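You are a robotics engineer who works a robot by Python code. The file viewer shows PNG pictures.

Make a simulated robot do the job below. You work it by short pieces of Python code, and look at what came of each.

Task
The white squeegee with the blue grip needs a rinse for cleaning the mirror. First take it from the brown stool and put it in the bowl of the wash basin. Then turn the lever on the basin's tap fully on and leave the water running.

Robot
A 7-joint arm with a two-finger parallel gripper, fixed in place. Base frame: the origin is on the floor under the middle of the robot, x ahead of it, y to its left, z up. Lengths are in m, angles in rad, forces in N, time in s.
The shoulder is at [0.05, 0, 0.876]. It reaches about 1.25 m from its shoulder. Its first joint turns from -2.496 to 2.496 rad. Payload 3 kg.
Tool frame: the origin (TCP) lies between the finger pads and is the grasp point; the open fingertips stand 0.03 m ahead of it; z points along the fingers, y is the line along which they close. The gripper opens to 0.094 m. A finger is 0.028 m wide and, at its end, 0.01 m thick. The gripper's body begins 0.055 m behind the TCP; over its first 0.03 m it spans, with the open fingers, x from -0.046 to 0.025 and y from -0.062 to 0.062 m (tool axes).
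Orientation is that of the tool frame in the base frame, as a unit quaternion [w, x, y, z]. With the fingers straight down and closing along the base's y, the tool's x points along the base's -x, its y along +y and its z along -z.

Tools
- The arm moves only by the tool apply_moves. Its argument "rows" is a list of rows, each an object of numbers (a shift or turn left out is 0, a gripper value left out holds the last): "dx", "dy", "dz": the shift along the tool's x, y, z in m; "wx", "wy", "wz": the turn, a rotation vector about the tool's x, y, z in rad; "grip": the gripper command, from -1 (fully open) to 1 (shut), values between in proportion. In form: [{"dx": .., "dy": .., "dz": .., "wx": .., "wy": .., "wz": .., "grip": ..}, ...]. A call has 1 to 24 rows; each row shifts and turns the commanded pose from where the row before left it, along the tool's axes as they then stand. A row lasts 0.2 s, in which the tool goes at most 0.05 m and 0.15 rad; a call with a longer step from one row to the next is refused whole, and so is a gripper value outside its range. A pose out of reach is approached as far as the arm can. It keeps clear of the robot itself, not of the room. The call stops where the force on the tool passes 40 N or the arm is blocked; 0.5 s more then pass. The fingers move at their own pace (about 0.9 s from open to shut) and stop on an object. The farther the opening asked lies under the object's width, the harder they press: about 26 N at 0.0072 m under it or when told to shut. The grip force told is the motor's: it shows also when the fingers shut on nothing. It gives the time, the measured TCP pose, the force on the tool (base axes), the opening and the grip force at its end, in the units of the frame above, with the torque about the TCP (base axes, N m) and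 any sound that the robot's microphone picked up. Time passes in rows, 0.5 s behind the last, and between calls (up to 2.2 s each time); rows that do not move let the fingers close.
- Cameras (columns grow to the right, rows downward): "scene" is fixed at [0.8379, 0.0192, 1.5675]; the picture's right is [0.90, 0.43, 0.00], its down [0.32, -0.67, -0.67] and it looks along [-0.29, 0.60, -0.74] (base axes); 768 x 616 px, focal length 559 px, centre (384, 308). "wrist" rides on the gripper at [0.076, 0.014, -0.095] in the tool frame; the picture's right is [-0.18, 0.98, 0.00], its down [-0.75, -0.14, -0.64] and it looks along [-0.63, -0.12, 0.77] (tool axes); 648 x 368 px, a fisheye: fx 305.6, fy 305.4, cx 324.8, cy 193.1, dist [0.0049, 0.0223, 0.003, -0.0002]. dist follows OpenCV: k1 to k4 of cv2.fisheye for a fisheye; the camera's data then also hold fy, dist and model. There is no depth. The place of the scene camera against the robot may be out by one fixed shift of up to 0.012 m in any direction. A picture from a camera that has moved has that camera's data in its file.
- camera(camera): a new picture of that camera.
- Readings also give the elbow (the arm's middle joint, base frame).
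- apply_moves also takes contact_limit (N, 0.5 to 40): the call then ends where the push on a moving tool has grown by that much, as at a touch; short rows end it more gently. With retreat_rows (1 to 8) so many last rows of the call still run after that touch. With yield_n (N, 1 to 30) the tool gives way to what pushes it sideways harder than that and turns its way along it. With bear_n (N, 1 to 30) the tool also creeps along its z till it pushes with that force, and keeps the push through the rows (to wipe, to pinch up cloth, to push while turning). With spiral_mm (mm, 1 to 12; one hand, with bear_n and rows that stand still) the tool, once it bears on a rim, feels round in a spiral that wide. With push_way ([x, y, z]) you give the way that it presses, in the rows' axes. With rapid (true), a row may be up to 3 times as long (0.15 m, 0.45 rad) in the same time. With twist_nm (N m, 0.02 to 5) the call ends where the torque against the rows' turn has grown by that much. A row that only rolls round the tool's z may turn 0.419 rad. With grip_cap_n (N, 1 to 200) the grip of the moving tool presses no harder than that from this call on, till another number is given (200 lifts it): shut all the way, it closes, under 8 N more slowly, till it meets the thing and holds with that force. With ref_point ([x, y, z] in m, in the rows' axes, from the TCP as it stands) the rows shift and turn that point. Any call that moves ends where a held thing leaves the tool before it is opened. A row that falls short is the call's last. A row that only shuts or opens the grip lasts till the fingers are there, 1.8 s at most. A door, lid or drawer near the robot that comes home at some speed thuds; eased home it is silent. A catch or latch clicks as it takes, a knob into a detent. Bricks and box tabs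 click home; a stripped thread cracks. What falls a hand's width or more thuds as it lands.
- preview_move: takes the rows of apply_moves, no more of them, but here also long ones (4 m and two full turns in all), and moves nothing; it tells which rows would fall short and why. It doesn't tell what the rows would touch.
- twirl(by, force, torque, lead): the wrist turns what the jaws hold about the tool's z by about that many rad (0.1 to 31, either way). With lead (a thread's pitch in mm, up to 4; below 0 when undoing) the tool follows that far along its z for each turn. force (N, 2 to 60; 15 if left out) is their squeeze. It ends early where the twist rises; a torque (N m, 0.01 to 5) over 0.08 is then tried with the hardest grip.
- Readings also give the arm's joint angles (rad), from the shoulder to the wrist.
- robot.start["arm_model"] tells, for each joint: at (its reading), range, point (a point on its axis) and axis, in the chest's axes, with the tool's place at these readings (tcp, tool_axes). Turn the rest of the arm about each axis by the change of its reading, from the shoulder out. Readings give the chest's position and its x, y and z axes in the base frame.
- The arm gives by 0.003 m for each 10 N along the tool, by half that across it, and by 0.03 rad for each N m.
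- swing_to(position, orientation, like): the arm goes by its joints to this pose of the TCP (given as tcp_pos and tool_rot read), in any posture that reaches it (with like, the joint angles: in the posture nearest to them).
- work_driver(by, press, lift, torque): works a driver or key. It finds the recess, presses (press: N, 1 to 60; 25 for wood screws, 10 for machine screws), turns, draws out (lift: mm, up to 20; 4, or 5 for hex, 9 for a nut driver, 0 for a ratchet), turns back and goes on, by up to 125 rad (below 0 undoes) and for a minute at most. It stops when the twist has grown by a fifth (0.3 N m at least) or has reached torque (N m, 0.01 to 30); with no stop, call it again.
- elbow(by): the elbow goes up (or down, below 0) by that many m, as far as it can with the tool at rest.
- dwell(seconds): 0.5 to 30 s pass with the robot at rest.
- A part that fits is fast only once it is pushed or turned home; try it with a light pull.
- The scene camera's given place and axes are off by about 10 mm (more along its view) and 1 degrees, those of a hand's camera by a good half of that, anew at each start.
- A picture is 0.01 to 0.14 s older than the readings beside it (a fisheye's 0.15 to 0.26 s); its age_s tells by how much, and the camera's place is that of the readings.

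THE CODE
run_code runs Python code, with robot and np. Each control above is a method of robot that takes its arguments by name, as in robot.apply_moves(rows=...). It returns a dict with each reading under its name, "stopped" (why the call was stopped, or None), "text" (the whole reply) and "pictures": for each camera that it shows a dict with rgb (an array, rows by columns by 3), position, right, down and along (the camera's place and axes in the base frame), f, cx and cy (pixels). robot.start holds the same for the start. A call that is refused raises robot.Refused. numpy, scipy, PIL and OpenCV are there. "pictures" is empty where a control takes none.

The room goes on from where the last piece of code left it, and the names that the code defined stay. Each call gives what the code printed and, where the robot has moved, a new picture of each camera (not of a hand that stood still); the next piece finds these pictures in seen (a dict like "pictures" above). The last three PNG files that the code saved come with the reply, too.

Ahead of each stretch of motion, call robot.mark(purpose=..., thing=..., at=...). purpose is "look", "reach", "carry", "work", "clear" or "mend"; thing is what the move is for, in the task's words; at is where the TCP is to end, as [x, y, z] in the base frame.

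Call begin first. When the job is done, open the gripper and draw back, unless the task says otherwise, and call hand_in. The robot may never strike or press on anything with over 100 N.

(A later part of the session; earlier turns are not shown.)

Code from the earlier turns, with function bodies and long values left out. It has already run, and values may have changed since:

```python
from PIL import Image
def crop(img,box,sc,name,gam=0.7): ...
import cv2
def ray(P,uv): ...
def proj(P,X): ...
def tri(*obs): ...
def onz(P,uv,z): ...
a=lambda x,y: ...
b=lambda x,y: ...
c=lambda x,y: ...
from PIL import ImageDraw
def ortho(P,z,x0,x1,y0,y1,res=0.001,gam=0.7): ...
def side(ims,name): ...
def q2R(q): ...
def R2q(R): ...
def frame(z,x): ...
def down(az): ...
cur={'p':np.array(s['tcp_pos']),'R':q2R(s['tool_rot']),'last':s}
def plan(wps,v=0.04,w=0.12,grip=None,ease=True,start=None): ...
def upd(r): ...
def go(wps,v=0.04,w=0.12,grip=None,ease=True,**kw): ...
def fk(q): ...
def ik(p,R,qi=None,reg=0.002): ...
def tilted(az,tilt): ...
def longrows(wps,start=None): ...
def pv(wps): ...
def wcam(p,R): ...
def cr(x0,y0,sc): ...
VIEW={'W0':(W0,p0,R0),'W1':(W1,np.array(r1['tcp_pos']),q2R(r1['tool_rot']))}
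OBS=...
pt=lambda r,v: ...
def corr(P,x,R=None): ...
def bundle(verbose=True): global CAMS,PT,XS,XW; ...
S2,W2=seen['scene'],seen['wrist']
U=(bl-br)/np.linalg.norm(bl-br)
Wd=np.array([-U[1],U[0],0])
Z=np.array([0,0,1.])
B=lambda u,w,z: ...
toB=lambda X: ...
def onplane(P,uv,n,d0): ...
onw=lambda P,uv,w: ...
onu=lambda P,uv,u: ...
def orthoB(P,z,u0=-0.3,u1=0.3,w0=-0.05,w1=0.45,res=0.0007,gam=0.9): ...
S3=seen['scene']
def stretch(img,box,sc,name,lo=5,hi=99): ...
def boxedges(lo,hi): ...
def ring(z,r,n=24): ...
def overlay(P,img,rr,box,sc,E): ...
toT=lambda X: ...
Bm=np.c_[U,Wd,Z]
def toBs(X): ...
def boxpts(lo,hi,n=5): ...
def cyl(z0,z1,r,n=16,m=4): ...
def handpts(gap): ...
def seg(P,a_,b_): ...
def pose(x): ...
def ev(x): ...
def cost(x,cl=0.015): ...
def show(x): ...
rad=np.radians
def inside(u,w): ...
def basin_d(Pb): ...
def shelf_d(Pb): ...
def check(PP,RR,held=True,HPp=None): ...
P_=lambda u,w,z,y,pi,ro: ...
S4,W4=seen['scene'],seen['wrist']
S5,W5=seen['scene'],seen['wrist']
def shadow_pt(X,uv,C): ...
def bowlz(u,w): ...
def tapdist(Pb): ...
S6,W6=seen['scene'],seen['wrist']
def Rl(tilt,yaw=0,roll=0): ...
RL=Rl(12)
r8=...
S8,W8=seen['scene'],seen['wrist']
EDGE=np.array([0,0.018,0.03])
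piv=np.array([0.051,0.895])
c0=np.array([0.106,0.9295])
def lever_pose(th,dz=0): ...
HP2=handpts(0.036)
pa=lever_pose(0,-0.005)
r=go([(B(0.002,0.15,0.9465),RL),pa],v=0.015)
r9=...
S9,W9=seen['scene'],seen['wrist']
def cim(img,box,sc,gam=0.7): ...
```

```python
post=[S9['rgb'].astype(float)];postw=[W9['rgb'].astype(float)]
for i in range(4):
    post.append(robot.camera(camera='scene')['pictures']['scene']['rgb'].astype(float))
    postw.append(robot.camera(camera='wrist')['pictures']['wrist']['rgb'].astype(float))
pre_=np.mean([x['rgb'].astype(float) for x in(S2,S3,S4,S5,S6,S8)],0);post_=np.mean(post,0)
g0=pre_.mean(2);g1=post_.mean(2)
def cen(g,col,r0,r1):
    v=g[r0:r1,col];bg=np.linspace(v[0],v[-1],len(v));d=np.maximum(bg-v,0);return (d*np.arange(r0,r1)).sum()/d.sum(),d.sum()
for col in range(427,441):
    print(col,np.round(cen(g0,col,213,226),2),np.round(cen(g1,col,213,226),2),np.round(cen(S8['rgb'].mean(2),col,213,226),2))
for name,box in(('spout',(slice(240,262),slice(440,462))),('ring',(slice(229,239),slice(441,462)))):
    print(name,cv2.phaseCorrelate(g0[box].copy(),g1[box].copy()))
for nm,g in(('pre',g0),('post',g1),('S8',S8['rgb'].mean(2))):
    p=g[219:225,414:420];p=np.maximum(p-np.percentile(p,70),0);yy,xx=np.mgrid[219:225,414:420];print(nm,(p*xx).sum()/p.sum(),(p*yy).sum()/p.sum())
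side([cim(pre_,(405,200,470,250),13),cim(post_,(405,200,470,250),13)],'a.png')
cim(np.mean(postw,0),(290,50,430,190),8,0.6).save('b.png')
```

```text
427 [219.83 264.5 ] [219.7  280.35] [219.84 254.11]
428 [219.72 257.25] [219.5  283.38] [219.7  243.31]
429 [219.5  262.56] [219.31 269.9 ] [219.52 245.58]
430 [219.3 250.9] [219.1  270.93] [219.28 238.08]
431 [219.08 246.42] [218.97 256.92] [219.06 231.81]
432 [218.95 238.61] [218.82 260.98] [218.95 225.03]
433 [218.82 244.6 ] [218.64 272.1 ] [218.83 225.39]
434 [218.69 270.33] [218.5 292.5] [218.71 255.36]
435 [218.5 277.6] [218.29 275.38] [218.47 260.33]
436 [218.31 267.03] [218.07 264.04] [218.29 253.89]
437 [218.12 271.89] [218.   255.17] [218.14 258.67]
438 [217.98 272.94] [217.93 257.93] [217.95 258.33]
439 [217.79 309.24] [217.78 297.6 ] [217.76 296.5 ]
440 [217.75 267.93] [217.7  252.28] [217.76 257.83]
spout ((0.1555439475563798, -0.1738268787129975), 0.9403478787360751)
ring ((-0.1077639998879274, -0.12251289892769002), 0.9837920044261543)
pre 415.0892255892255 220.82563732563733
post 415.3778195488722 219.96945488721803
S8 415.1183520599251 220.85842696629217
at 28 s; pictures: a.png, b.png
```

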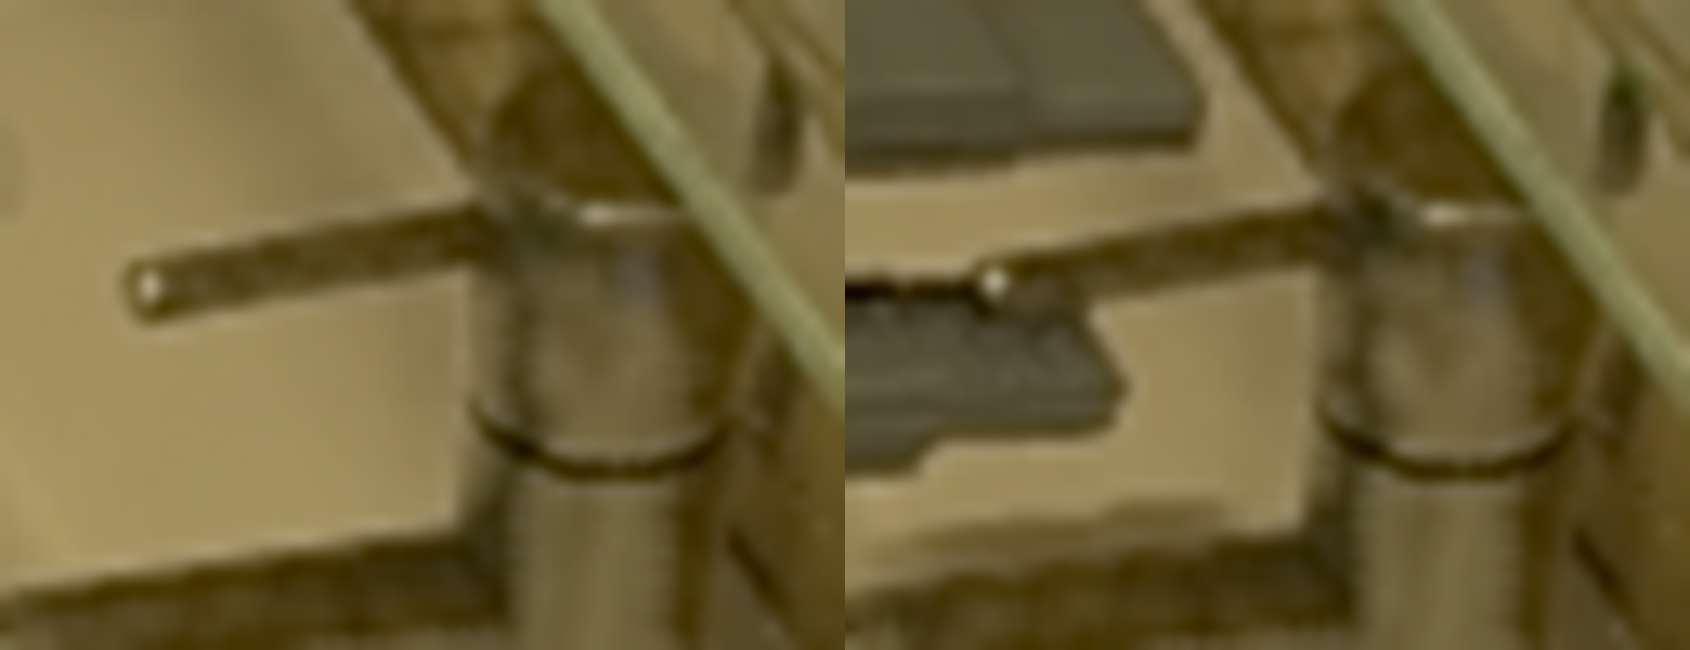

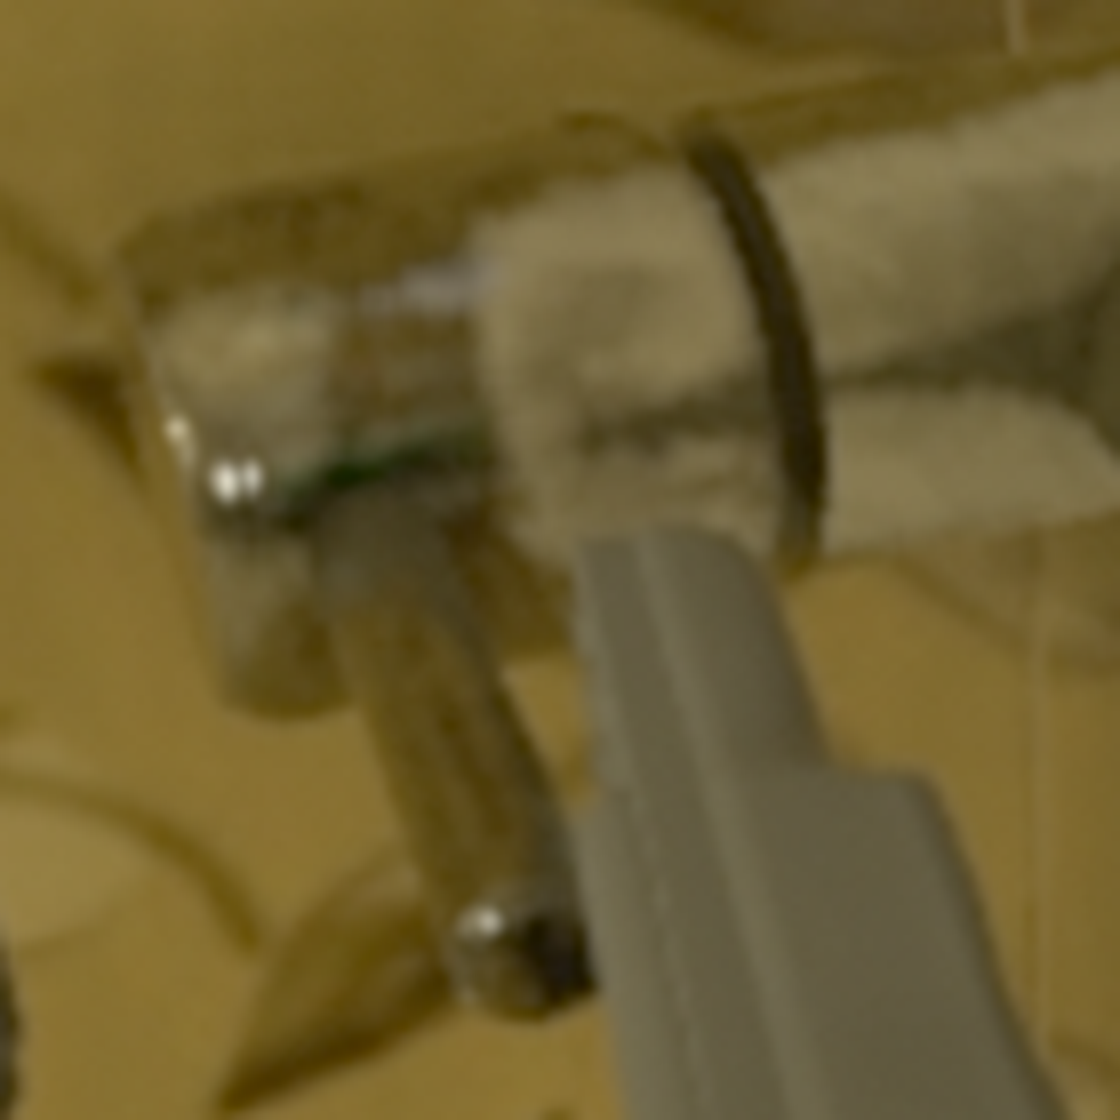

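```python
ths=np.r_[np.arange(0,8.1,1.0),np.arange(9.3,22.5,1.3)]
rows=longrows([lever_pose(t) for t in ths]);print(len(rows))
r10=upd(robot.apply_moves(rows=rows,contact_limit=16));print(toB(cur['p']),np.array(r10['ft_force'])@Bm)
```

```text
20
time: 30.0
tcp_pos: [0.5413, 0.7572, 0.9519]
tool_rot: [-0.579, 0.72, -0.298, 0.24]
ft_force: [0.7, 2.4, -8.9]
torque: [0.02, 0.01, -0.04]
finger_gap: 0.0376
grip_force: 3.9
joint angles: [-1.11, 0.312, 0.03, 0.403, 0.394, -0.267, -1.829]
elbow: [0.2868, 0.4404, 1.2113]
joints allow a turn about the tool's z of: [2.269, -1.396]
chest position: [-0.0007, -0.0009, 0.9617]
chest axes: [[1.0, 0.0004, -0.0002], [-0.0004, 1.0, -0.0003], [0.0002, 0.0003, 1.0]]
stopped in row 7: the force on the tool changed by as much as was asked; the commanded pose now lies on the row's line, as far along as the tool got
[0.003  0.131  0.9519] [ 1.2034 -2.1913 -8.9   ]
at 30 s; pictures: scene, wrist
```

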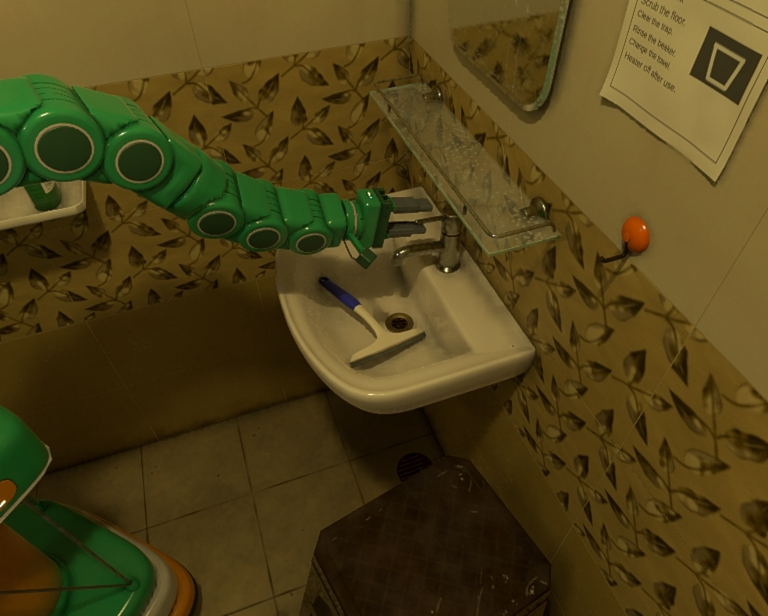

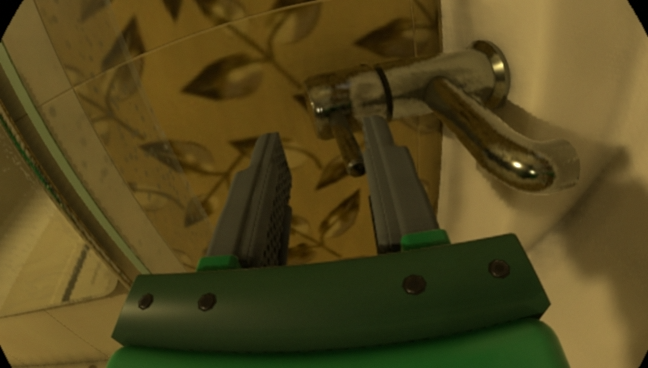

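```python
S10,W10=seen['scene'],seen['wrist']
p2=[S10['rgb'].astype(float)];pw2=[W10['rgb'].astype(float)]
for i in range(4):
    p2.append(robot.camera(camera='scene')['pictures']['scene']['rgb'].astype(float))
    pw2.append(robot.camera(camera='wrist')['pictures']['wrist']['rgb'].astype(float))
post2=np.mean(p2,0);g2=post2.mean(2)
for col in range(427,440,2):
    print(col,[round(cen(g,col,213,226)[0],2) for g in(g0,g1,g2)])
side([cim(x,(408,205,448,240),14) for x in(pre_,post_,post2)],'a.png')
side([cim(np.mean(x,0),(290,50,410,190),6,0.6) for x in(postw,pw2)],'b.png')
T0=PT['levertip']
for nm,d in(('+u',U),('+z',Z),('+w',Wd)):
    print(nm,'scene',proj(CAMS['S'],T0+0.001*d)-proj(CAMS['S'],T0),'wrist',proj(corr(W10,XW),T0+0.001*d)-proj(corr(W10,XW),T0))
for Wx in(W9,W10):print([(proj(corr(Wx,XW),PT[n])[0]-[290,50])*6 for n in('levertip','ringc')])
```

```text
427 [np.float64(219.83), np.float64(219.7), np.float64(219.68)]
429 [np.float64(219.5), np.float64(219.31), np.float64(219.31)]
431 [np.float64(219.08), np.float64(218.97), np.float64(218.98)]
433 [np.float64(218.82), np.float64(218.64), np.float64(218.7)]
435 [np.float64(218.5), np.float64(218.29), np.float64(218.33)]
437 [np.float64(218.12), np.float64(218.0), np.float64(218.01)]
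439 [np.float64(217.79), np.float64(217.78), np.float64(217.76)]
+u scene [[-0.2109 -0.3314]] wrist [[0.2833 1.8812]]
+z scene [[ 0.0218 -0.4371]] wrist [[-2.2001  0.613 ]]
+w scene [[-0.5146  0.1231]] wrist [[0.6914 1.2047]]
[array([395.7274, 693.9384]), array([511.4202, 258.5518])]
[array([399.6055, 679.7023]), array([506.2154, 251.4041])]
at 30 s; pictures: a.png, b.png
```

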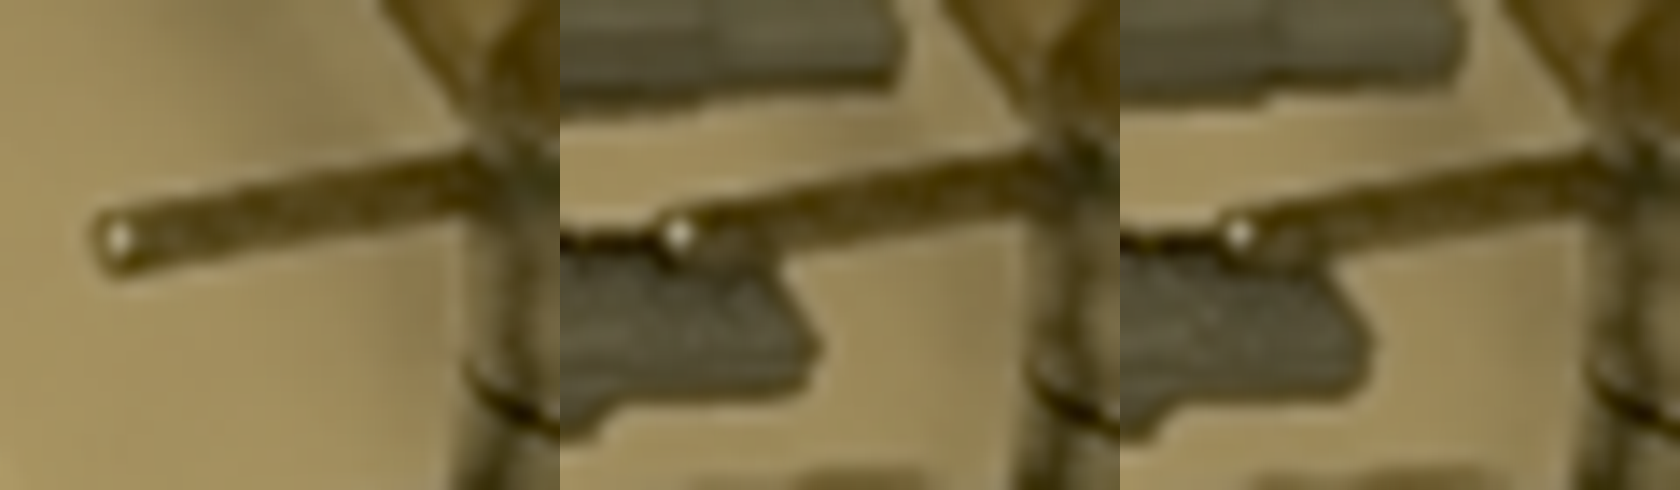

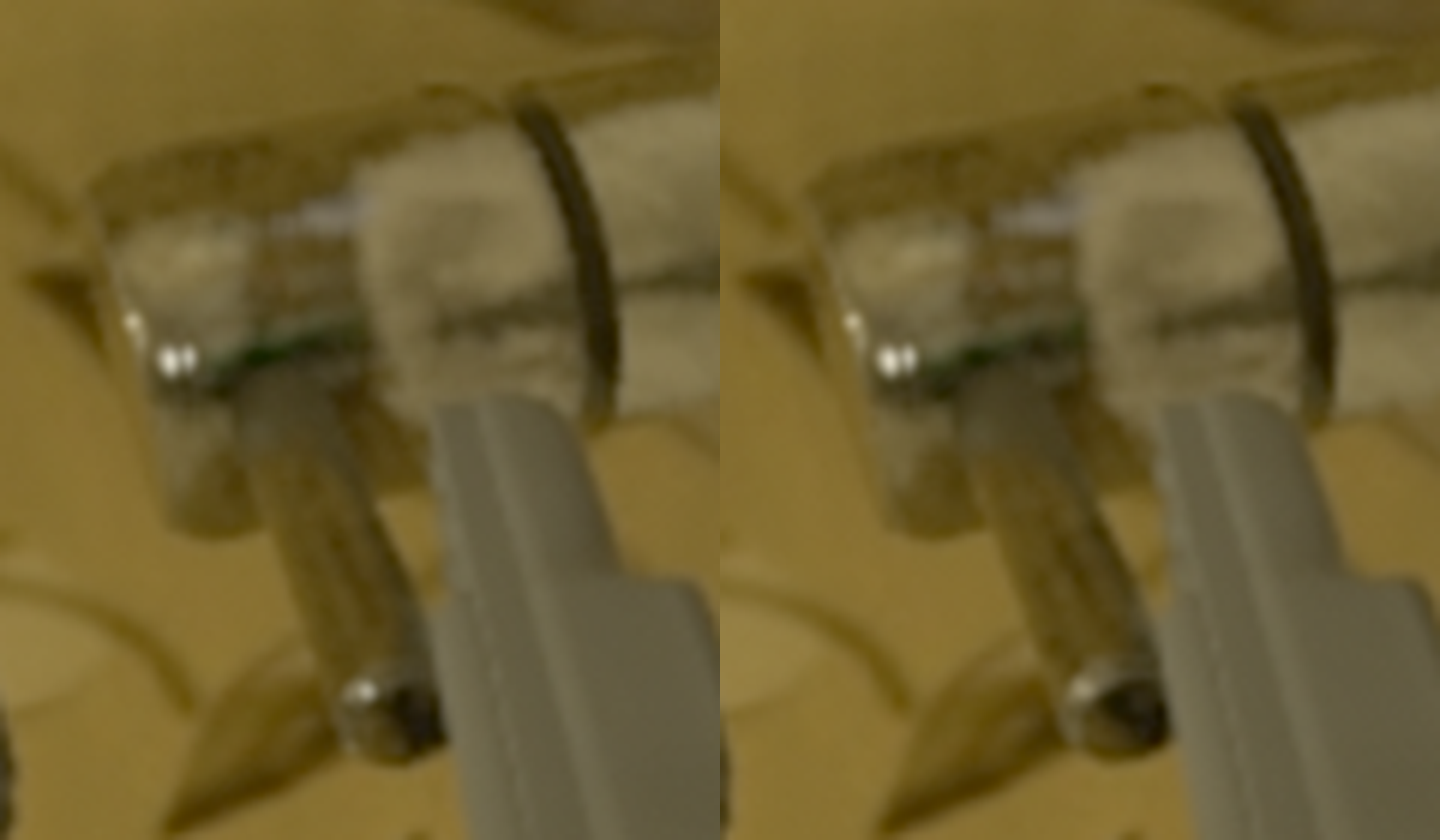

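```python
w8=cr(260,10,5);w9=cr(280,30,5)
VIEW['W8']=(W8,np.array(r8['tcp_pos']),q2R(r8['tool_rot']));VIEW['W9']=(W9,np.array(r9['tcp_pos']),q2R(r9['tool_rot']))
OBS['levertip']['W8']=w8(364,551);OBS['ringc']['W8']=w8(497,315);OBS['ringc']['W9']=w9(511,316);OBS['drain']['W8']=(640,75)
OBS['tapbase']['W8']=w8(962,236);OBS['tapbase']['W9']=w9(1035,222)
bundle(False)
for n in('levertip','ringc','tapbase'):print(n,toB(PT[n]),{k:(proj(CAMS[k],PT[n])[0]-uv).round(1).tolist() for k,uv in OBS[n].items()})
AX=np.array([0.0005,0.051]);GP=np.array([0,0,0.021]);RAD=0.063
def swing(ph,k=0.5,tilt=8):
    g=B(AX[0]+RAD*np.sin(rad(ph)),AX[1]+RAD*np.cos(rad(ph)),0.9343);R=Rl(tilt,-k*ph)
    return g-R.apply(GP),R
HP3=handpts(0.009)
def tapdist2(Pb):
    u=-0.002
    return np.min([seg(Pb,[u,.05,.863],[u,.142,.874])-0.012,seg(Pb,[u,.142,.874],[u,.159,.865])-0.012,seg(Pb,[0,.051,.81],[0,.051,.93])-0.023],axis=0)
for sg in(1,-1):
    wps=[swing(sg*p) for p in(0,15,30,45,60,75,90,100)]
    for p,R in wps:
        h=toBs(p+R.apply(HP3));print(toB(p),'tap %.3f shelf %.3f wall %.3f'%(tapdist2(h).min(),shelf_d(h).min(),h[:,1].min()))
    print(pv(wps)['text'])
```

```text
levertip [0.0011 0.1211 0.9363] {'S': [0.3, -0.0], 'W0': [-0.2, -0.4], 'W1': [0.4, 0.7], 'W4': [-0.0, -0.1], 'W8': [0.1, -0.1]}
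ringc [0.0026 0.0477 0.8967] {'S': [0.5, -0.4], 'W0': [-1.4, -1.5], 'W1': [-2.5, -0.8], 'W8': [0.0, 0.7], 'W9': [-1.3, -0.0]}
tapbase [0.0027 0.0489 0.8112] {'S': [-0.2, -0.5], 'W0': [-0.7, -0.5], 'W1': [-1.1, -1.2], 'W8': [-0.6, 0.4], 'W9': [-0.4, -0.2]}
[0.0005 0.1348 0.9372] tap 0.031 shelf 0.088 wall 0.103
[0.0195 0.1325 0.9372] tap 0.031 shelf 0.084 wall 0.099
[0.0374 0.1256 0.9372] tap 0.029 shelf 0.077 wall 0.091
[0.053  0.1148 0.9372] tap 0.028 shelf 0.070 wall 0.080
[0.0655 0.1005 0.9372] tap 0.026 shelf 0.065 wall 0.066
[0.074  0.0838 0.9372] tap 0.025 shelf 0.061 wall 0.050
[0.0782 0.0657 0.9372] tap 0.025 shelf 0.053 wall 0.033
[0.0785 0.0534 0.9372] tap 0.024 shelf 0.048 wall 0.022
would fall short: row 7, 8 (row 7: joint 7 at its end (1 is at the shoulder); short by 0.009 m and 0.052 rad; no clear posture reaches the last pose from here; it does with the tool turned by [0.035, 0.0, 0.262] rad about the base axes)
[0.0005 0.1348 0.9372] tap 0.031 shelf 0.088 wall 0.103
[-0.0185  0.1325  0.9372] tap 0.031 shelf 0.084 wall 0.099
[-0.0364  0.1256  0.9372] tap 0.029 shelf 0.077 wall 0.091
[-0.052   0.1148  0.9372] tap 0.027 shelf 0.070 wall 0.080
[-0.0645  0.1005  0.9372] tap 0.026 shelf 0.065 wall 0.066
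[-0.073   0.0838  0.9372] tap 0.024 shelf 0.061 wall 0.050
[-0.0772  0.0657  0.9372] tap 0.024 shelf 0.053 wall 0.033
[-0.0775  0.0534  0.9372] tap 0.023 shelf 0.048 wall 0.022
every row is in reach
at 30 s; pictures: scene, wrist
```

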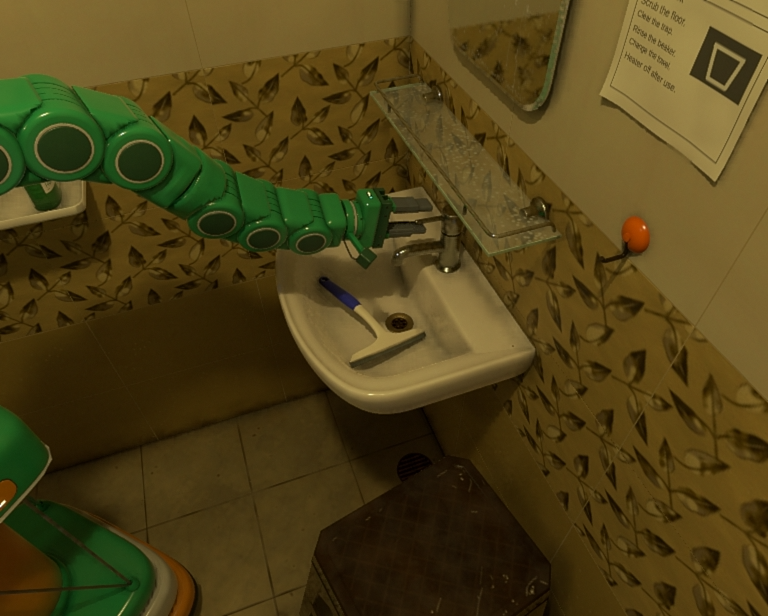

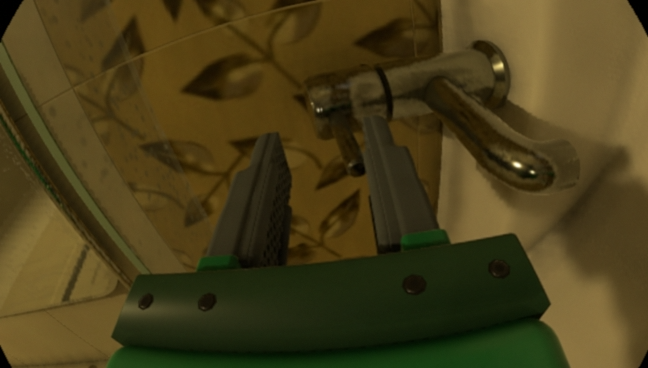

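```python
AX=np.array([0.0015,0.050]);RAD=0.0635
K=0.3
print(pv([swing(p,K) for p in(0,15,30,45,60,75,90,100)])['text'])
robot.mark(purpose="reach",thing="lever on the basin's tap, pinch its end",at=swing(0,K)[0].tolist())
rows,PP,RR=plan([swing(0.5,K)],v=0.006,w=0.04,ease=False)
for row,g in zip(rows,np.linspace(0.23,0.55,len(rows))):row['grip']=float(g)
rows.append(dict(grip=1.0))
r11=upd(robot.apply_moves(rows=rows,grip_cap_n=13));print(toB(cur['p']),np.array(r11['ft_force'])@Bm)
if 0.004<r11['finger_gap']<0.013 and np.linalg.norm(r11['ft_force'])<8:
    robot.mark(purpose="work",thing="lever on the basin's tap, turn on",at=swing(35,K)[0].tolist())
    phs=[1.5,3,4.5,6,8,10.5,13.5,17,21,25,29,32.5,35]
    r12=upd(robot.apply_moves(rows=longrows([swing(p,K) for p in phs]),contact_limit=8));print(toB(cur['p']),np.array(r12['ft_force'])@Bm)
```

```text
every row is in reach
time: 31.9
tcp_pos: [0.5383, 0.7525, 0.9385]
tool_rot: [-0.607, 0.694, -0.292, 0.252]
ft_force: [3.4, 3.4, -2.7]
torque: [0.08, -0.09, 0.01]
finger_gap: 0.0105
grip_force: 14.5
joint angles: [-1.115, 0.326, 0.028, 0.414, 0.356, -0.321, -1.768]
elbow: [0.2869, 0.4445, 1.1876]
joints allow a turn about the tool's z of: [2.793, -1.396]
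chest position: [-0.0007, -0.0009, 0.9617]
chest axes: [[1.0, 0.0004, -0.0001], [-0.0004, 1.0, -0.0002], [0.0001, 0.0002, 1.0]]
[0.0018 0.1365 0.9385] [ 0.003  -4.8083 -2.7   ]
time: 32.6
tcp_pos: [0.5383, 0.7525, 0.9384]
tool_rot: [-0.611, 0.692, -0.29, 0.253]
ft_force: [10.2, 12.0, -3.0]
torque: [0.06, -0.1, 0.02]
finger_gap: 0.0104
grip_force: 14.3
joint angles: [-1.114, 0.326, 0.028, 0.414, 0.356, -0.323, -1.766]
elbow: [0.2869, 0.4445, 1.1876]
joints allow a turn about the tool's z of: [2.793, -1.396]
chest position: [-0.0007, -0.0009, 0.9617]
chest axes: [[1.0, 0.0004, -0.0002], [-0.0004, 1.0, -0.0003], [0.0002, 0.0003, 1.0]]
stopped in row 1: the force on the tool changed by as much as was asked; the commanded pose now lies on the row's line, as far along as the tool got
[0.0018 0.1365 0.9384] [  1.2825 -15.697   -3.    ]
at 33 s; pictures: scene, wrist
```

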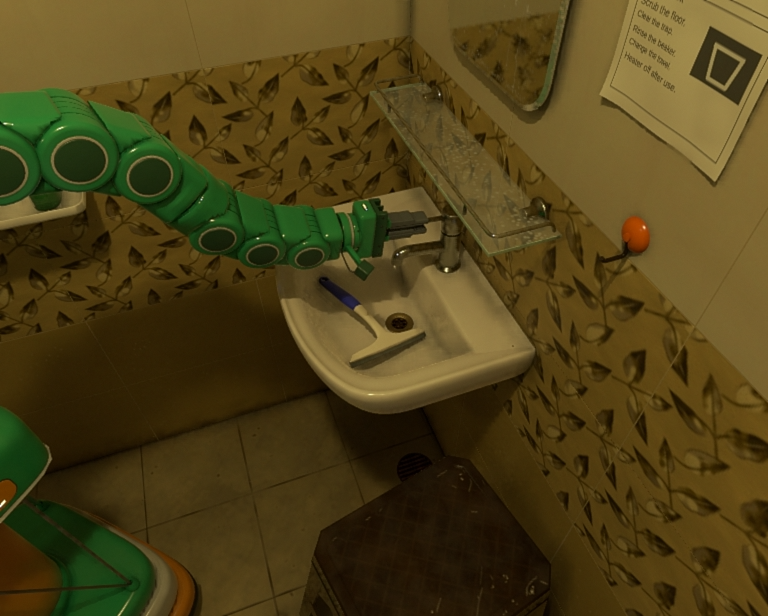

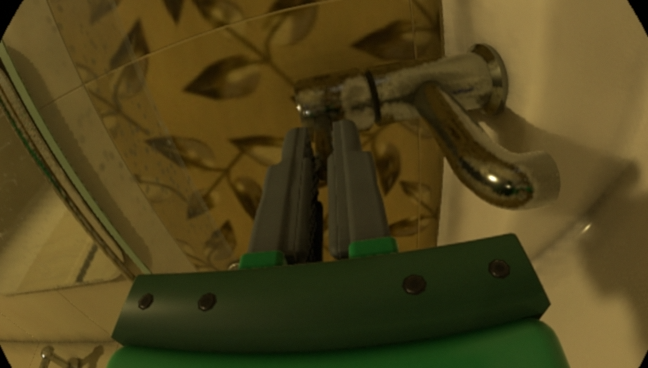

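```python
def relrows(poses): return longrows(poses[1:],start=poses[0])
def FB(r): return np.array(r.get('mean force',r['ft_force']))@Bm
d=cur['R'].inv().apply(-0.004*Wd-0.0003*Z)
r=upd(robot.apply_moves(rows=[dict(dx=float(d[0]),dy=float(d[1]),dz=float(d[2]))]));print(toB(cur['p']),FB(r))
if np.linalg.norm(FB(r))<7:
    phs=[0.5,1.5,3,4.5,6,8,10.5,13.5,17,21,25,29,32.5,35]
    r12=upd(robot.apply_moves(rows=relrows([swing(p,K) for p in phs]),contact_limit=10));print(toB(cur['p']),FB(r12))
```

```text
time: 33.2
tcp_pos: [0.5386, 0.753, 0.9384]
tool_rot: [-0.61, 0.692, -0.291, 0.252]
ft_force: [-8.2, -10.1, 0.2]
torque: [0.1, -0.09, 0.05]
finger_gap: 0.0106
grip_force: 15.1
joint angles: [-1.114, 0.326, 0.026, 0.412, 0.356, -0.321, -1.766]
elbow: [0.2847, 0.4497, 1.1826]
joints allow a turn about the tool's z of: [2.793, -1.396]
chest position: [-0.0008, -0.001, 0.9617]
chest axes: [[1.0, 0.0004, 0.0], [-0.0004, 1.0, 0.0], [0.0, 0.0, 1.0]]
[0.002  0.1359 0.9384] [-1.3515 12.9392  0.2   ]
at 33 s; pictures: scene, wrist
```

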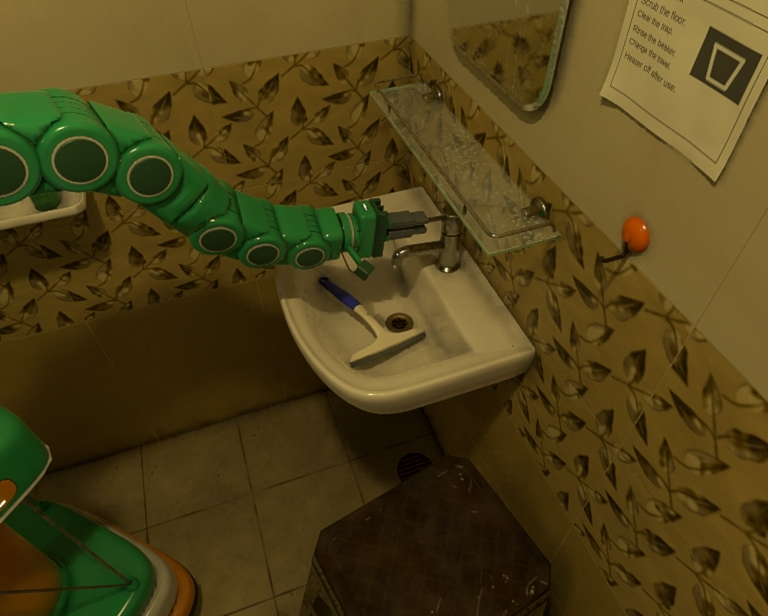

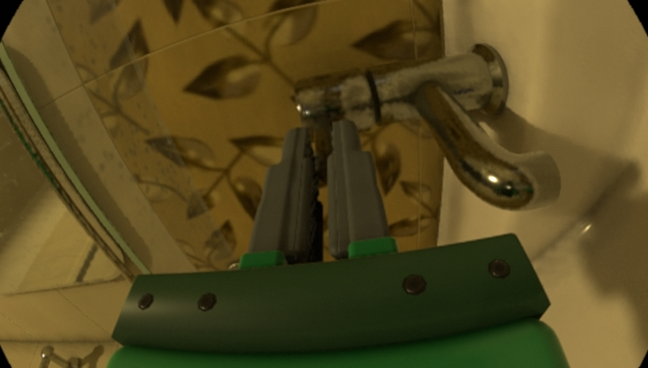

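```python
def sw2(ph,dr=0,k=None):
    p,R=swing(ph,K if k is None else k);return p+dr*(U*np.sin(rad(ph))+Wd*np.cos(rad(ph))),R
poses=[sw2(0.5),sw2(1.5,0.0014),sw2(3,0.0014),sw2(4.5,0.0014),sw2(6,0.0014)]
r12=upd(robot.apply_moves(rows=relrows(poses)));print(toB(cur['p']),FB(r12))
```

```text
time: 34.3
tcp_pos: [0.5345, 0.7582, 0.9383]
tool_rot: [-0.606, 0.688, -0.302, 0.261]
ft_force: [-1.4, -5.3, 0.6]
torque: [0.17, -0.13, -0.13]
finger_gap: 0.0105
grip_force: 14.6
joint angles: [-1.14, 0.33, 0.031, 0.407, 0.417, -0.321, -1.801]
elbow: [0.2778, 0.4535, 1.1838]
joints allow a turn about the tool's z of: [2.618, -1.222]
chest position: [-0.0008, -0.001, 0.9617]
chest axes: [[1.0, 0.0004, -0.0001], [-0.0004, 1.0, -0.0001], [0.0001, 0.0001, 1.0]]
[0.0086 0.1351 0.9383] [-2.7607  4.7359  0.6   ]
at 34 s; pictures: scene, wrist
```

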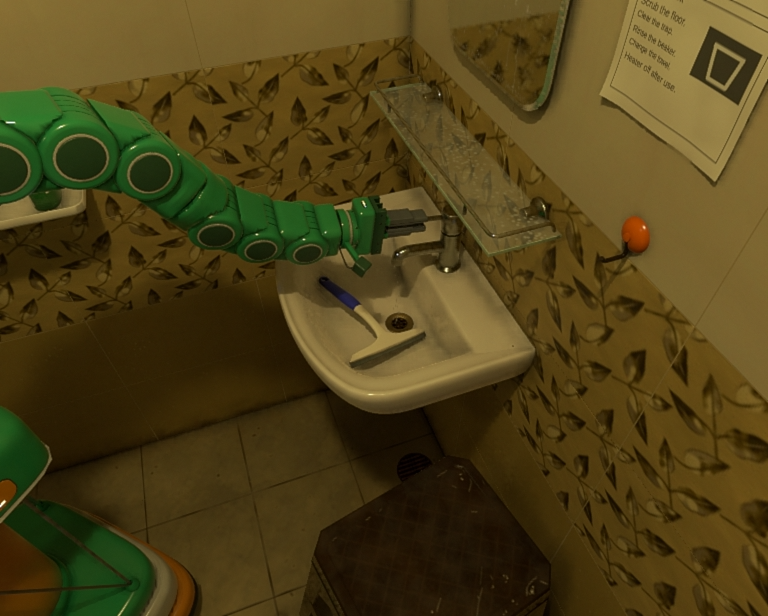

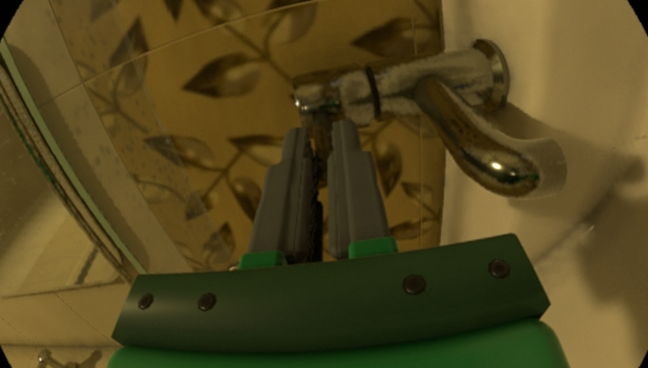

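```python
robot.mark(purpose="work",thing="lever on the basin's tap, turn on",at=swing(35,K)[0].tolist())
poses=[sw2(6)]+[sw2(p,0.0005) for p in(8.5,12,16,20,24,28,32,35)]
r13=upd(robot.apply_moves(rows=relrows(poses)));print(toB(cur['p']),FB(r13))
```

```text
time: 36.8
tcp_pos: [0.519, 0.7915, 0.9376]
tool_rot: [-0.586, 0.661, -0.352, 0.31]
ft_force: [-3.2, -4.2, -0.5]
torque: [0.05, -0.24, -0.19]
finger_gap: 0.0104
grip_force: 14.8
joint angles: [-1.279, 0.358, 0.065, 0.354, 0.724, -0.319, -2.032]
elbow: [0.2368, 0.4926, 1.1652]
joints allow a turn about the tool's z of: [2.269, -0.873]
chest position: [-0.0008, -0.001, 0.9617]
chest axes: [[1.0, 0.0004, 0.0], [-0.0004, 1.0, -0.0001], [0.0, 0.0001, 1.0]]
[0.0431 0.1226 0.9376] [-0.7104  5.2322 -0.5   ]
at 37 s; pictures: scene, wrist
```

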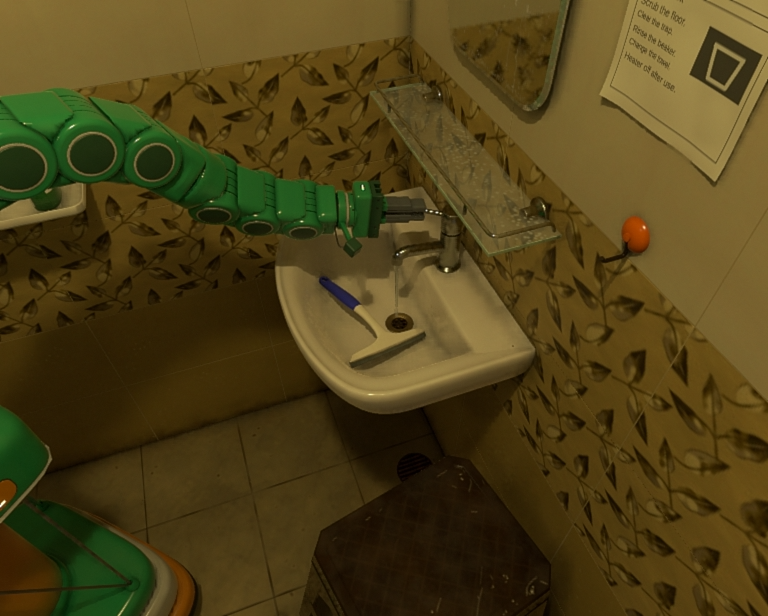

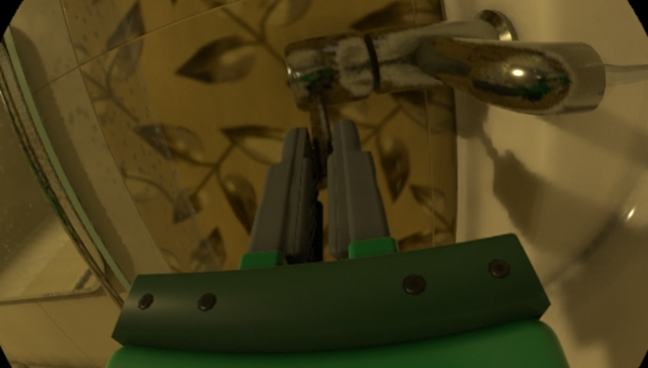

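```python
S13,W13=seen['scene'],seen['wrist']
def leverlines(S,box,sc,angs):
    im=cim(S['rgb'],box,sc);d=ImageDraw.Draw(im)
    for an in angs:
        P=np.array([B(AX[0]+r_*np.sin(rad(an)),AX[1]+r_*np.cos(rad(an)),0.9285+0.105*r_) for r_ in(0.023,0.0715)])
        uv=(proj(CAMS['S'],P)-box[:2])*sc;d.line([tuple(uv[0]),tuple(uv[1])],fill=(255,0,255));d.text(tuple(uv[1]),str(an))
    return im
leverlines(S13,(380,180,480,270),11,(0,20,35,50,70,90)).save('a.png')
cim(W13['rgb'],(250,20,420,220),5,0.55).save('b.png')
for an in(30,35,40):
    P=np.array([B(AX[0]+r_*np.sin(rad(an)),AX[1]+r_*np.cos(rad(an)),0.9285+0.105*r_) for r_ in(0.023,0.0715)])
    print(an,((proj(corr(W13,XW),P)-[250,20])*5).round(),cur['R'].inv().apply(P[1]-cur['p']))
for k in(0.3,0.4):
    ps=[swing(35,K)]+[(lambda R,g:(g-R.apply(GP),R))(Rl(8,-10.5-k*(p-35)),B(AX[0]+RAD*np.sin(rad(p)),AX[1]+RAD*np.cos(rad(p)),0.9343)) for p in range(45,106,10)]
    print(k,robot.preview_move(rows=relrows(ps))['text'])
```

```text
30 [[340. 381.]
 [372. 756.]] [0.0037 0.0002 0.0117]
35 [[343. 395.]
 [382. 793.]] [-0.0021 -0.0001  0.0139]
40 [[345. 407.]
 [389. 823.]] [-0.0077 -0.0004  0.0167]
0.3 every row is in reach
0.4 would fall short: row 7 (row 7: joint 7 at its end (1 is at the shoulder); short by 0.006 m and 0.035 rad; no clear posture reaches the last pose from here; it does with the tool turned by [0.0, 0.192, 0.192] rad about the base axes)
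at 37 s; pictures: scene, wrist, a.png, b.png
```

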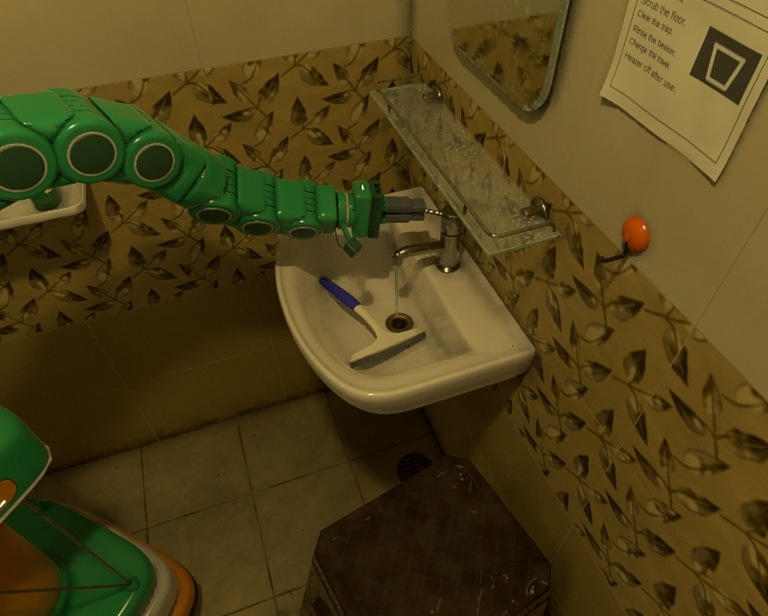

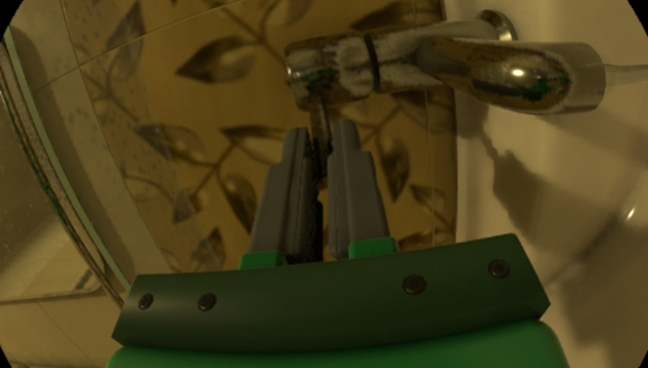

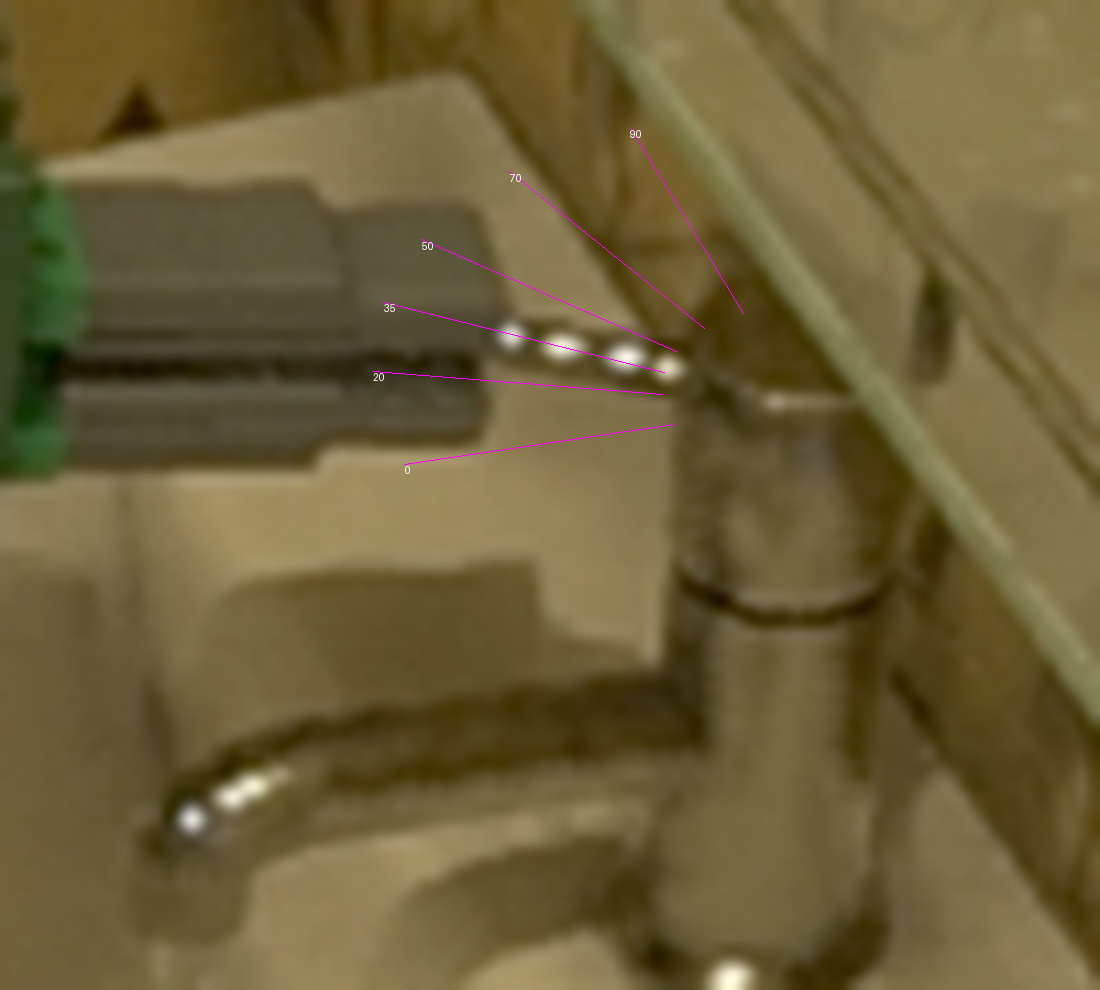

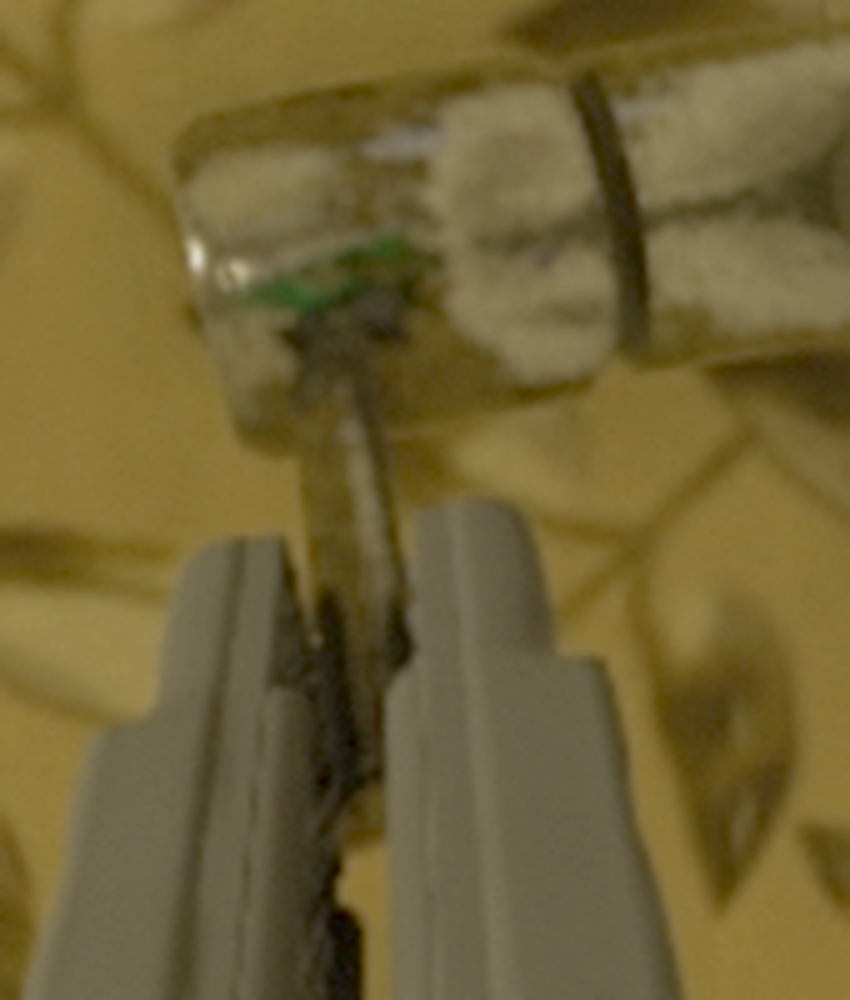

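```python
robot.mark(purpose="work",thing="lever on the basin's tap, turn fully on",at=swing(90,K)[0].tolist())
phs=list(np.arange(38,81,3.0))+[82.5,85,87,89,91,93,95,97]
poses=[sw2(35)]+[sw2(p,0.0004) for p in phs];print(len(phs))
r14=upd(robot.apply_moves(rows=relrows(poses),contact_limit=10));print(toB(cur['p']),FB(r14))
def ang():
    g=toB(cur['p']+cur['R'].apply(GP));return np.degrees(np.arctan2(g[0]-AX[0],g[1]-AX[1])),np.hypot(g[0]-AX[0],g[1]-AX[1])
def tr(r):
    an=rad(ang()[0]);f=FB(r);return 'tangential %.1f radial %.1f'%(f[0]*np.cos(an)-f[1]*np.sin(an),f[0]*np.sin(an)+f[1]*np.cos(an))
print(ang(),tr(r14))
```

```text
23
time: 42.0
tcp_pos: [0.5376, 0.8591, 0.9369]
tool_rot: [-0.527, 0.601, -0.454, 0.394]
ft_force: [-7.2, 2.2, -4.9]
torque: [-0.08, 0.0, -0.09]
finger_gap: 0.0097
grip_force: 12.9
joint angles: [-1.456, 0.483, 0.11, 0.133, 1.414, -0.323, -2.723]
elbow: [0.1916, 0.5674, 1.0772]
joints allow a turn about the tool's z of: [0.698, -0.175]
chest position: [-0.0008, -0.0008, 0.9617]
chest axes: [[1.0, 0.0004, -0.0001], [-0.0004, 1.0, -0.0003], [0.0001, 0.0003, 1.0]]
[0.0778 0.0616 0.9369] [ 6.6446  3.5397 -4.9   ]
(np.float64(95.69363177606519), np.float64(0.06654922816767742)) tangential -4.2 radial 6.3
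at 42 s; pictures: scene, wrist
```

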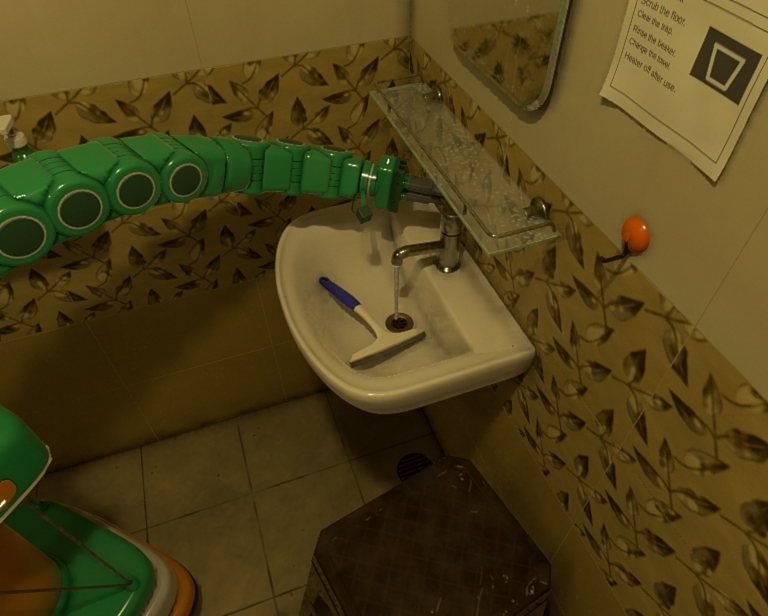

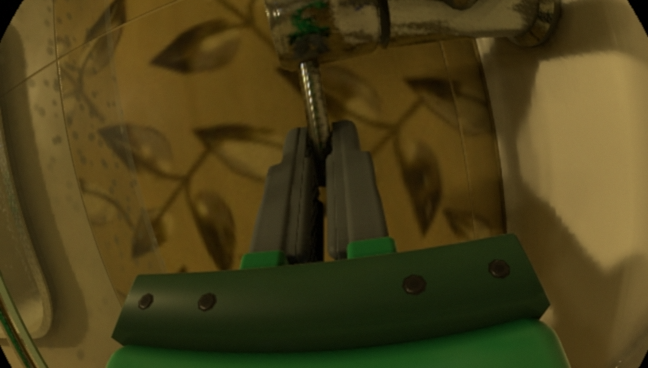

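```python
S14,W14=seen['scene'],seen['wrist']
def leverw(Wx,box,sc,angs):
    im=cim(Wx['rgb'],box,sc,0.55);d=ImageDraw.Draw(im)
    for an in angs:
        P=np.array([B(AX[0]+r_*np.sin(rad(an)),AX[1]+r_*np.cos(rad(an)),0.9285+0.105*r_) for r_ in(0.023,0.0715)])
        uv=(proj(corr(Wx,XW),P)-box[:2])*sc;d.line([tuple(uv[0]),tuple(uv[1])],fill=(255,0,255));d.text(tuple(uv[1]),str(an))
    return im
side([cim(S14['rgb'],(395,160,475,240),10),leverlines(S14,(395,160,475,240),10,(70,80,90,100))],'a.png')
side([cim(W14['rgb'],(250,0,400,200),5,0.55),leverw(W14,(250,0,400,200),5,(70,80,90,100))],'b.png')
side([cim(x['rgb'],(370,235,430,345),8) for x in(S13,S14)],'c.png')
```

```text
at 42 s; pictures: a.png, b.png, c.png
```

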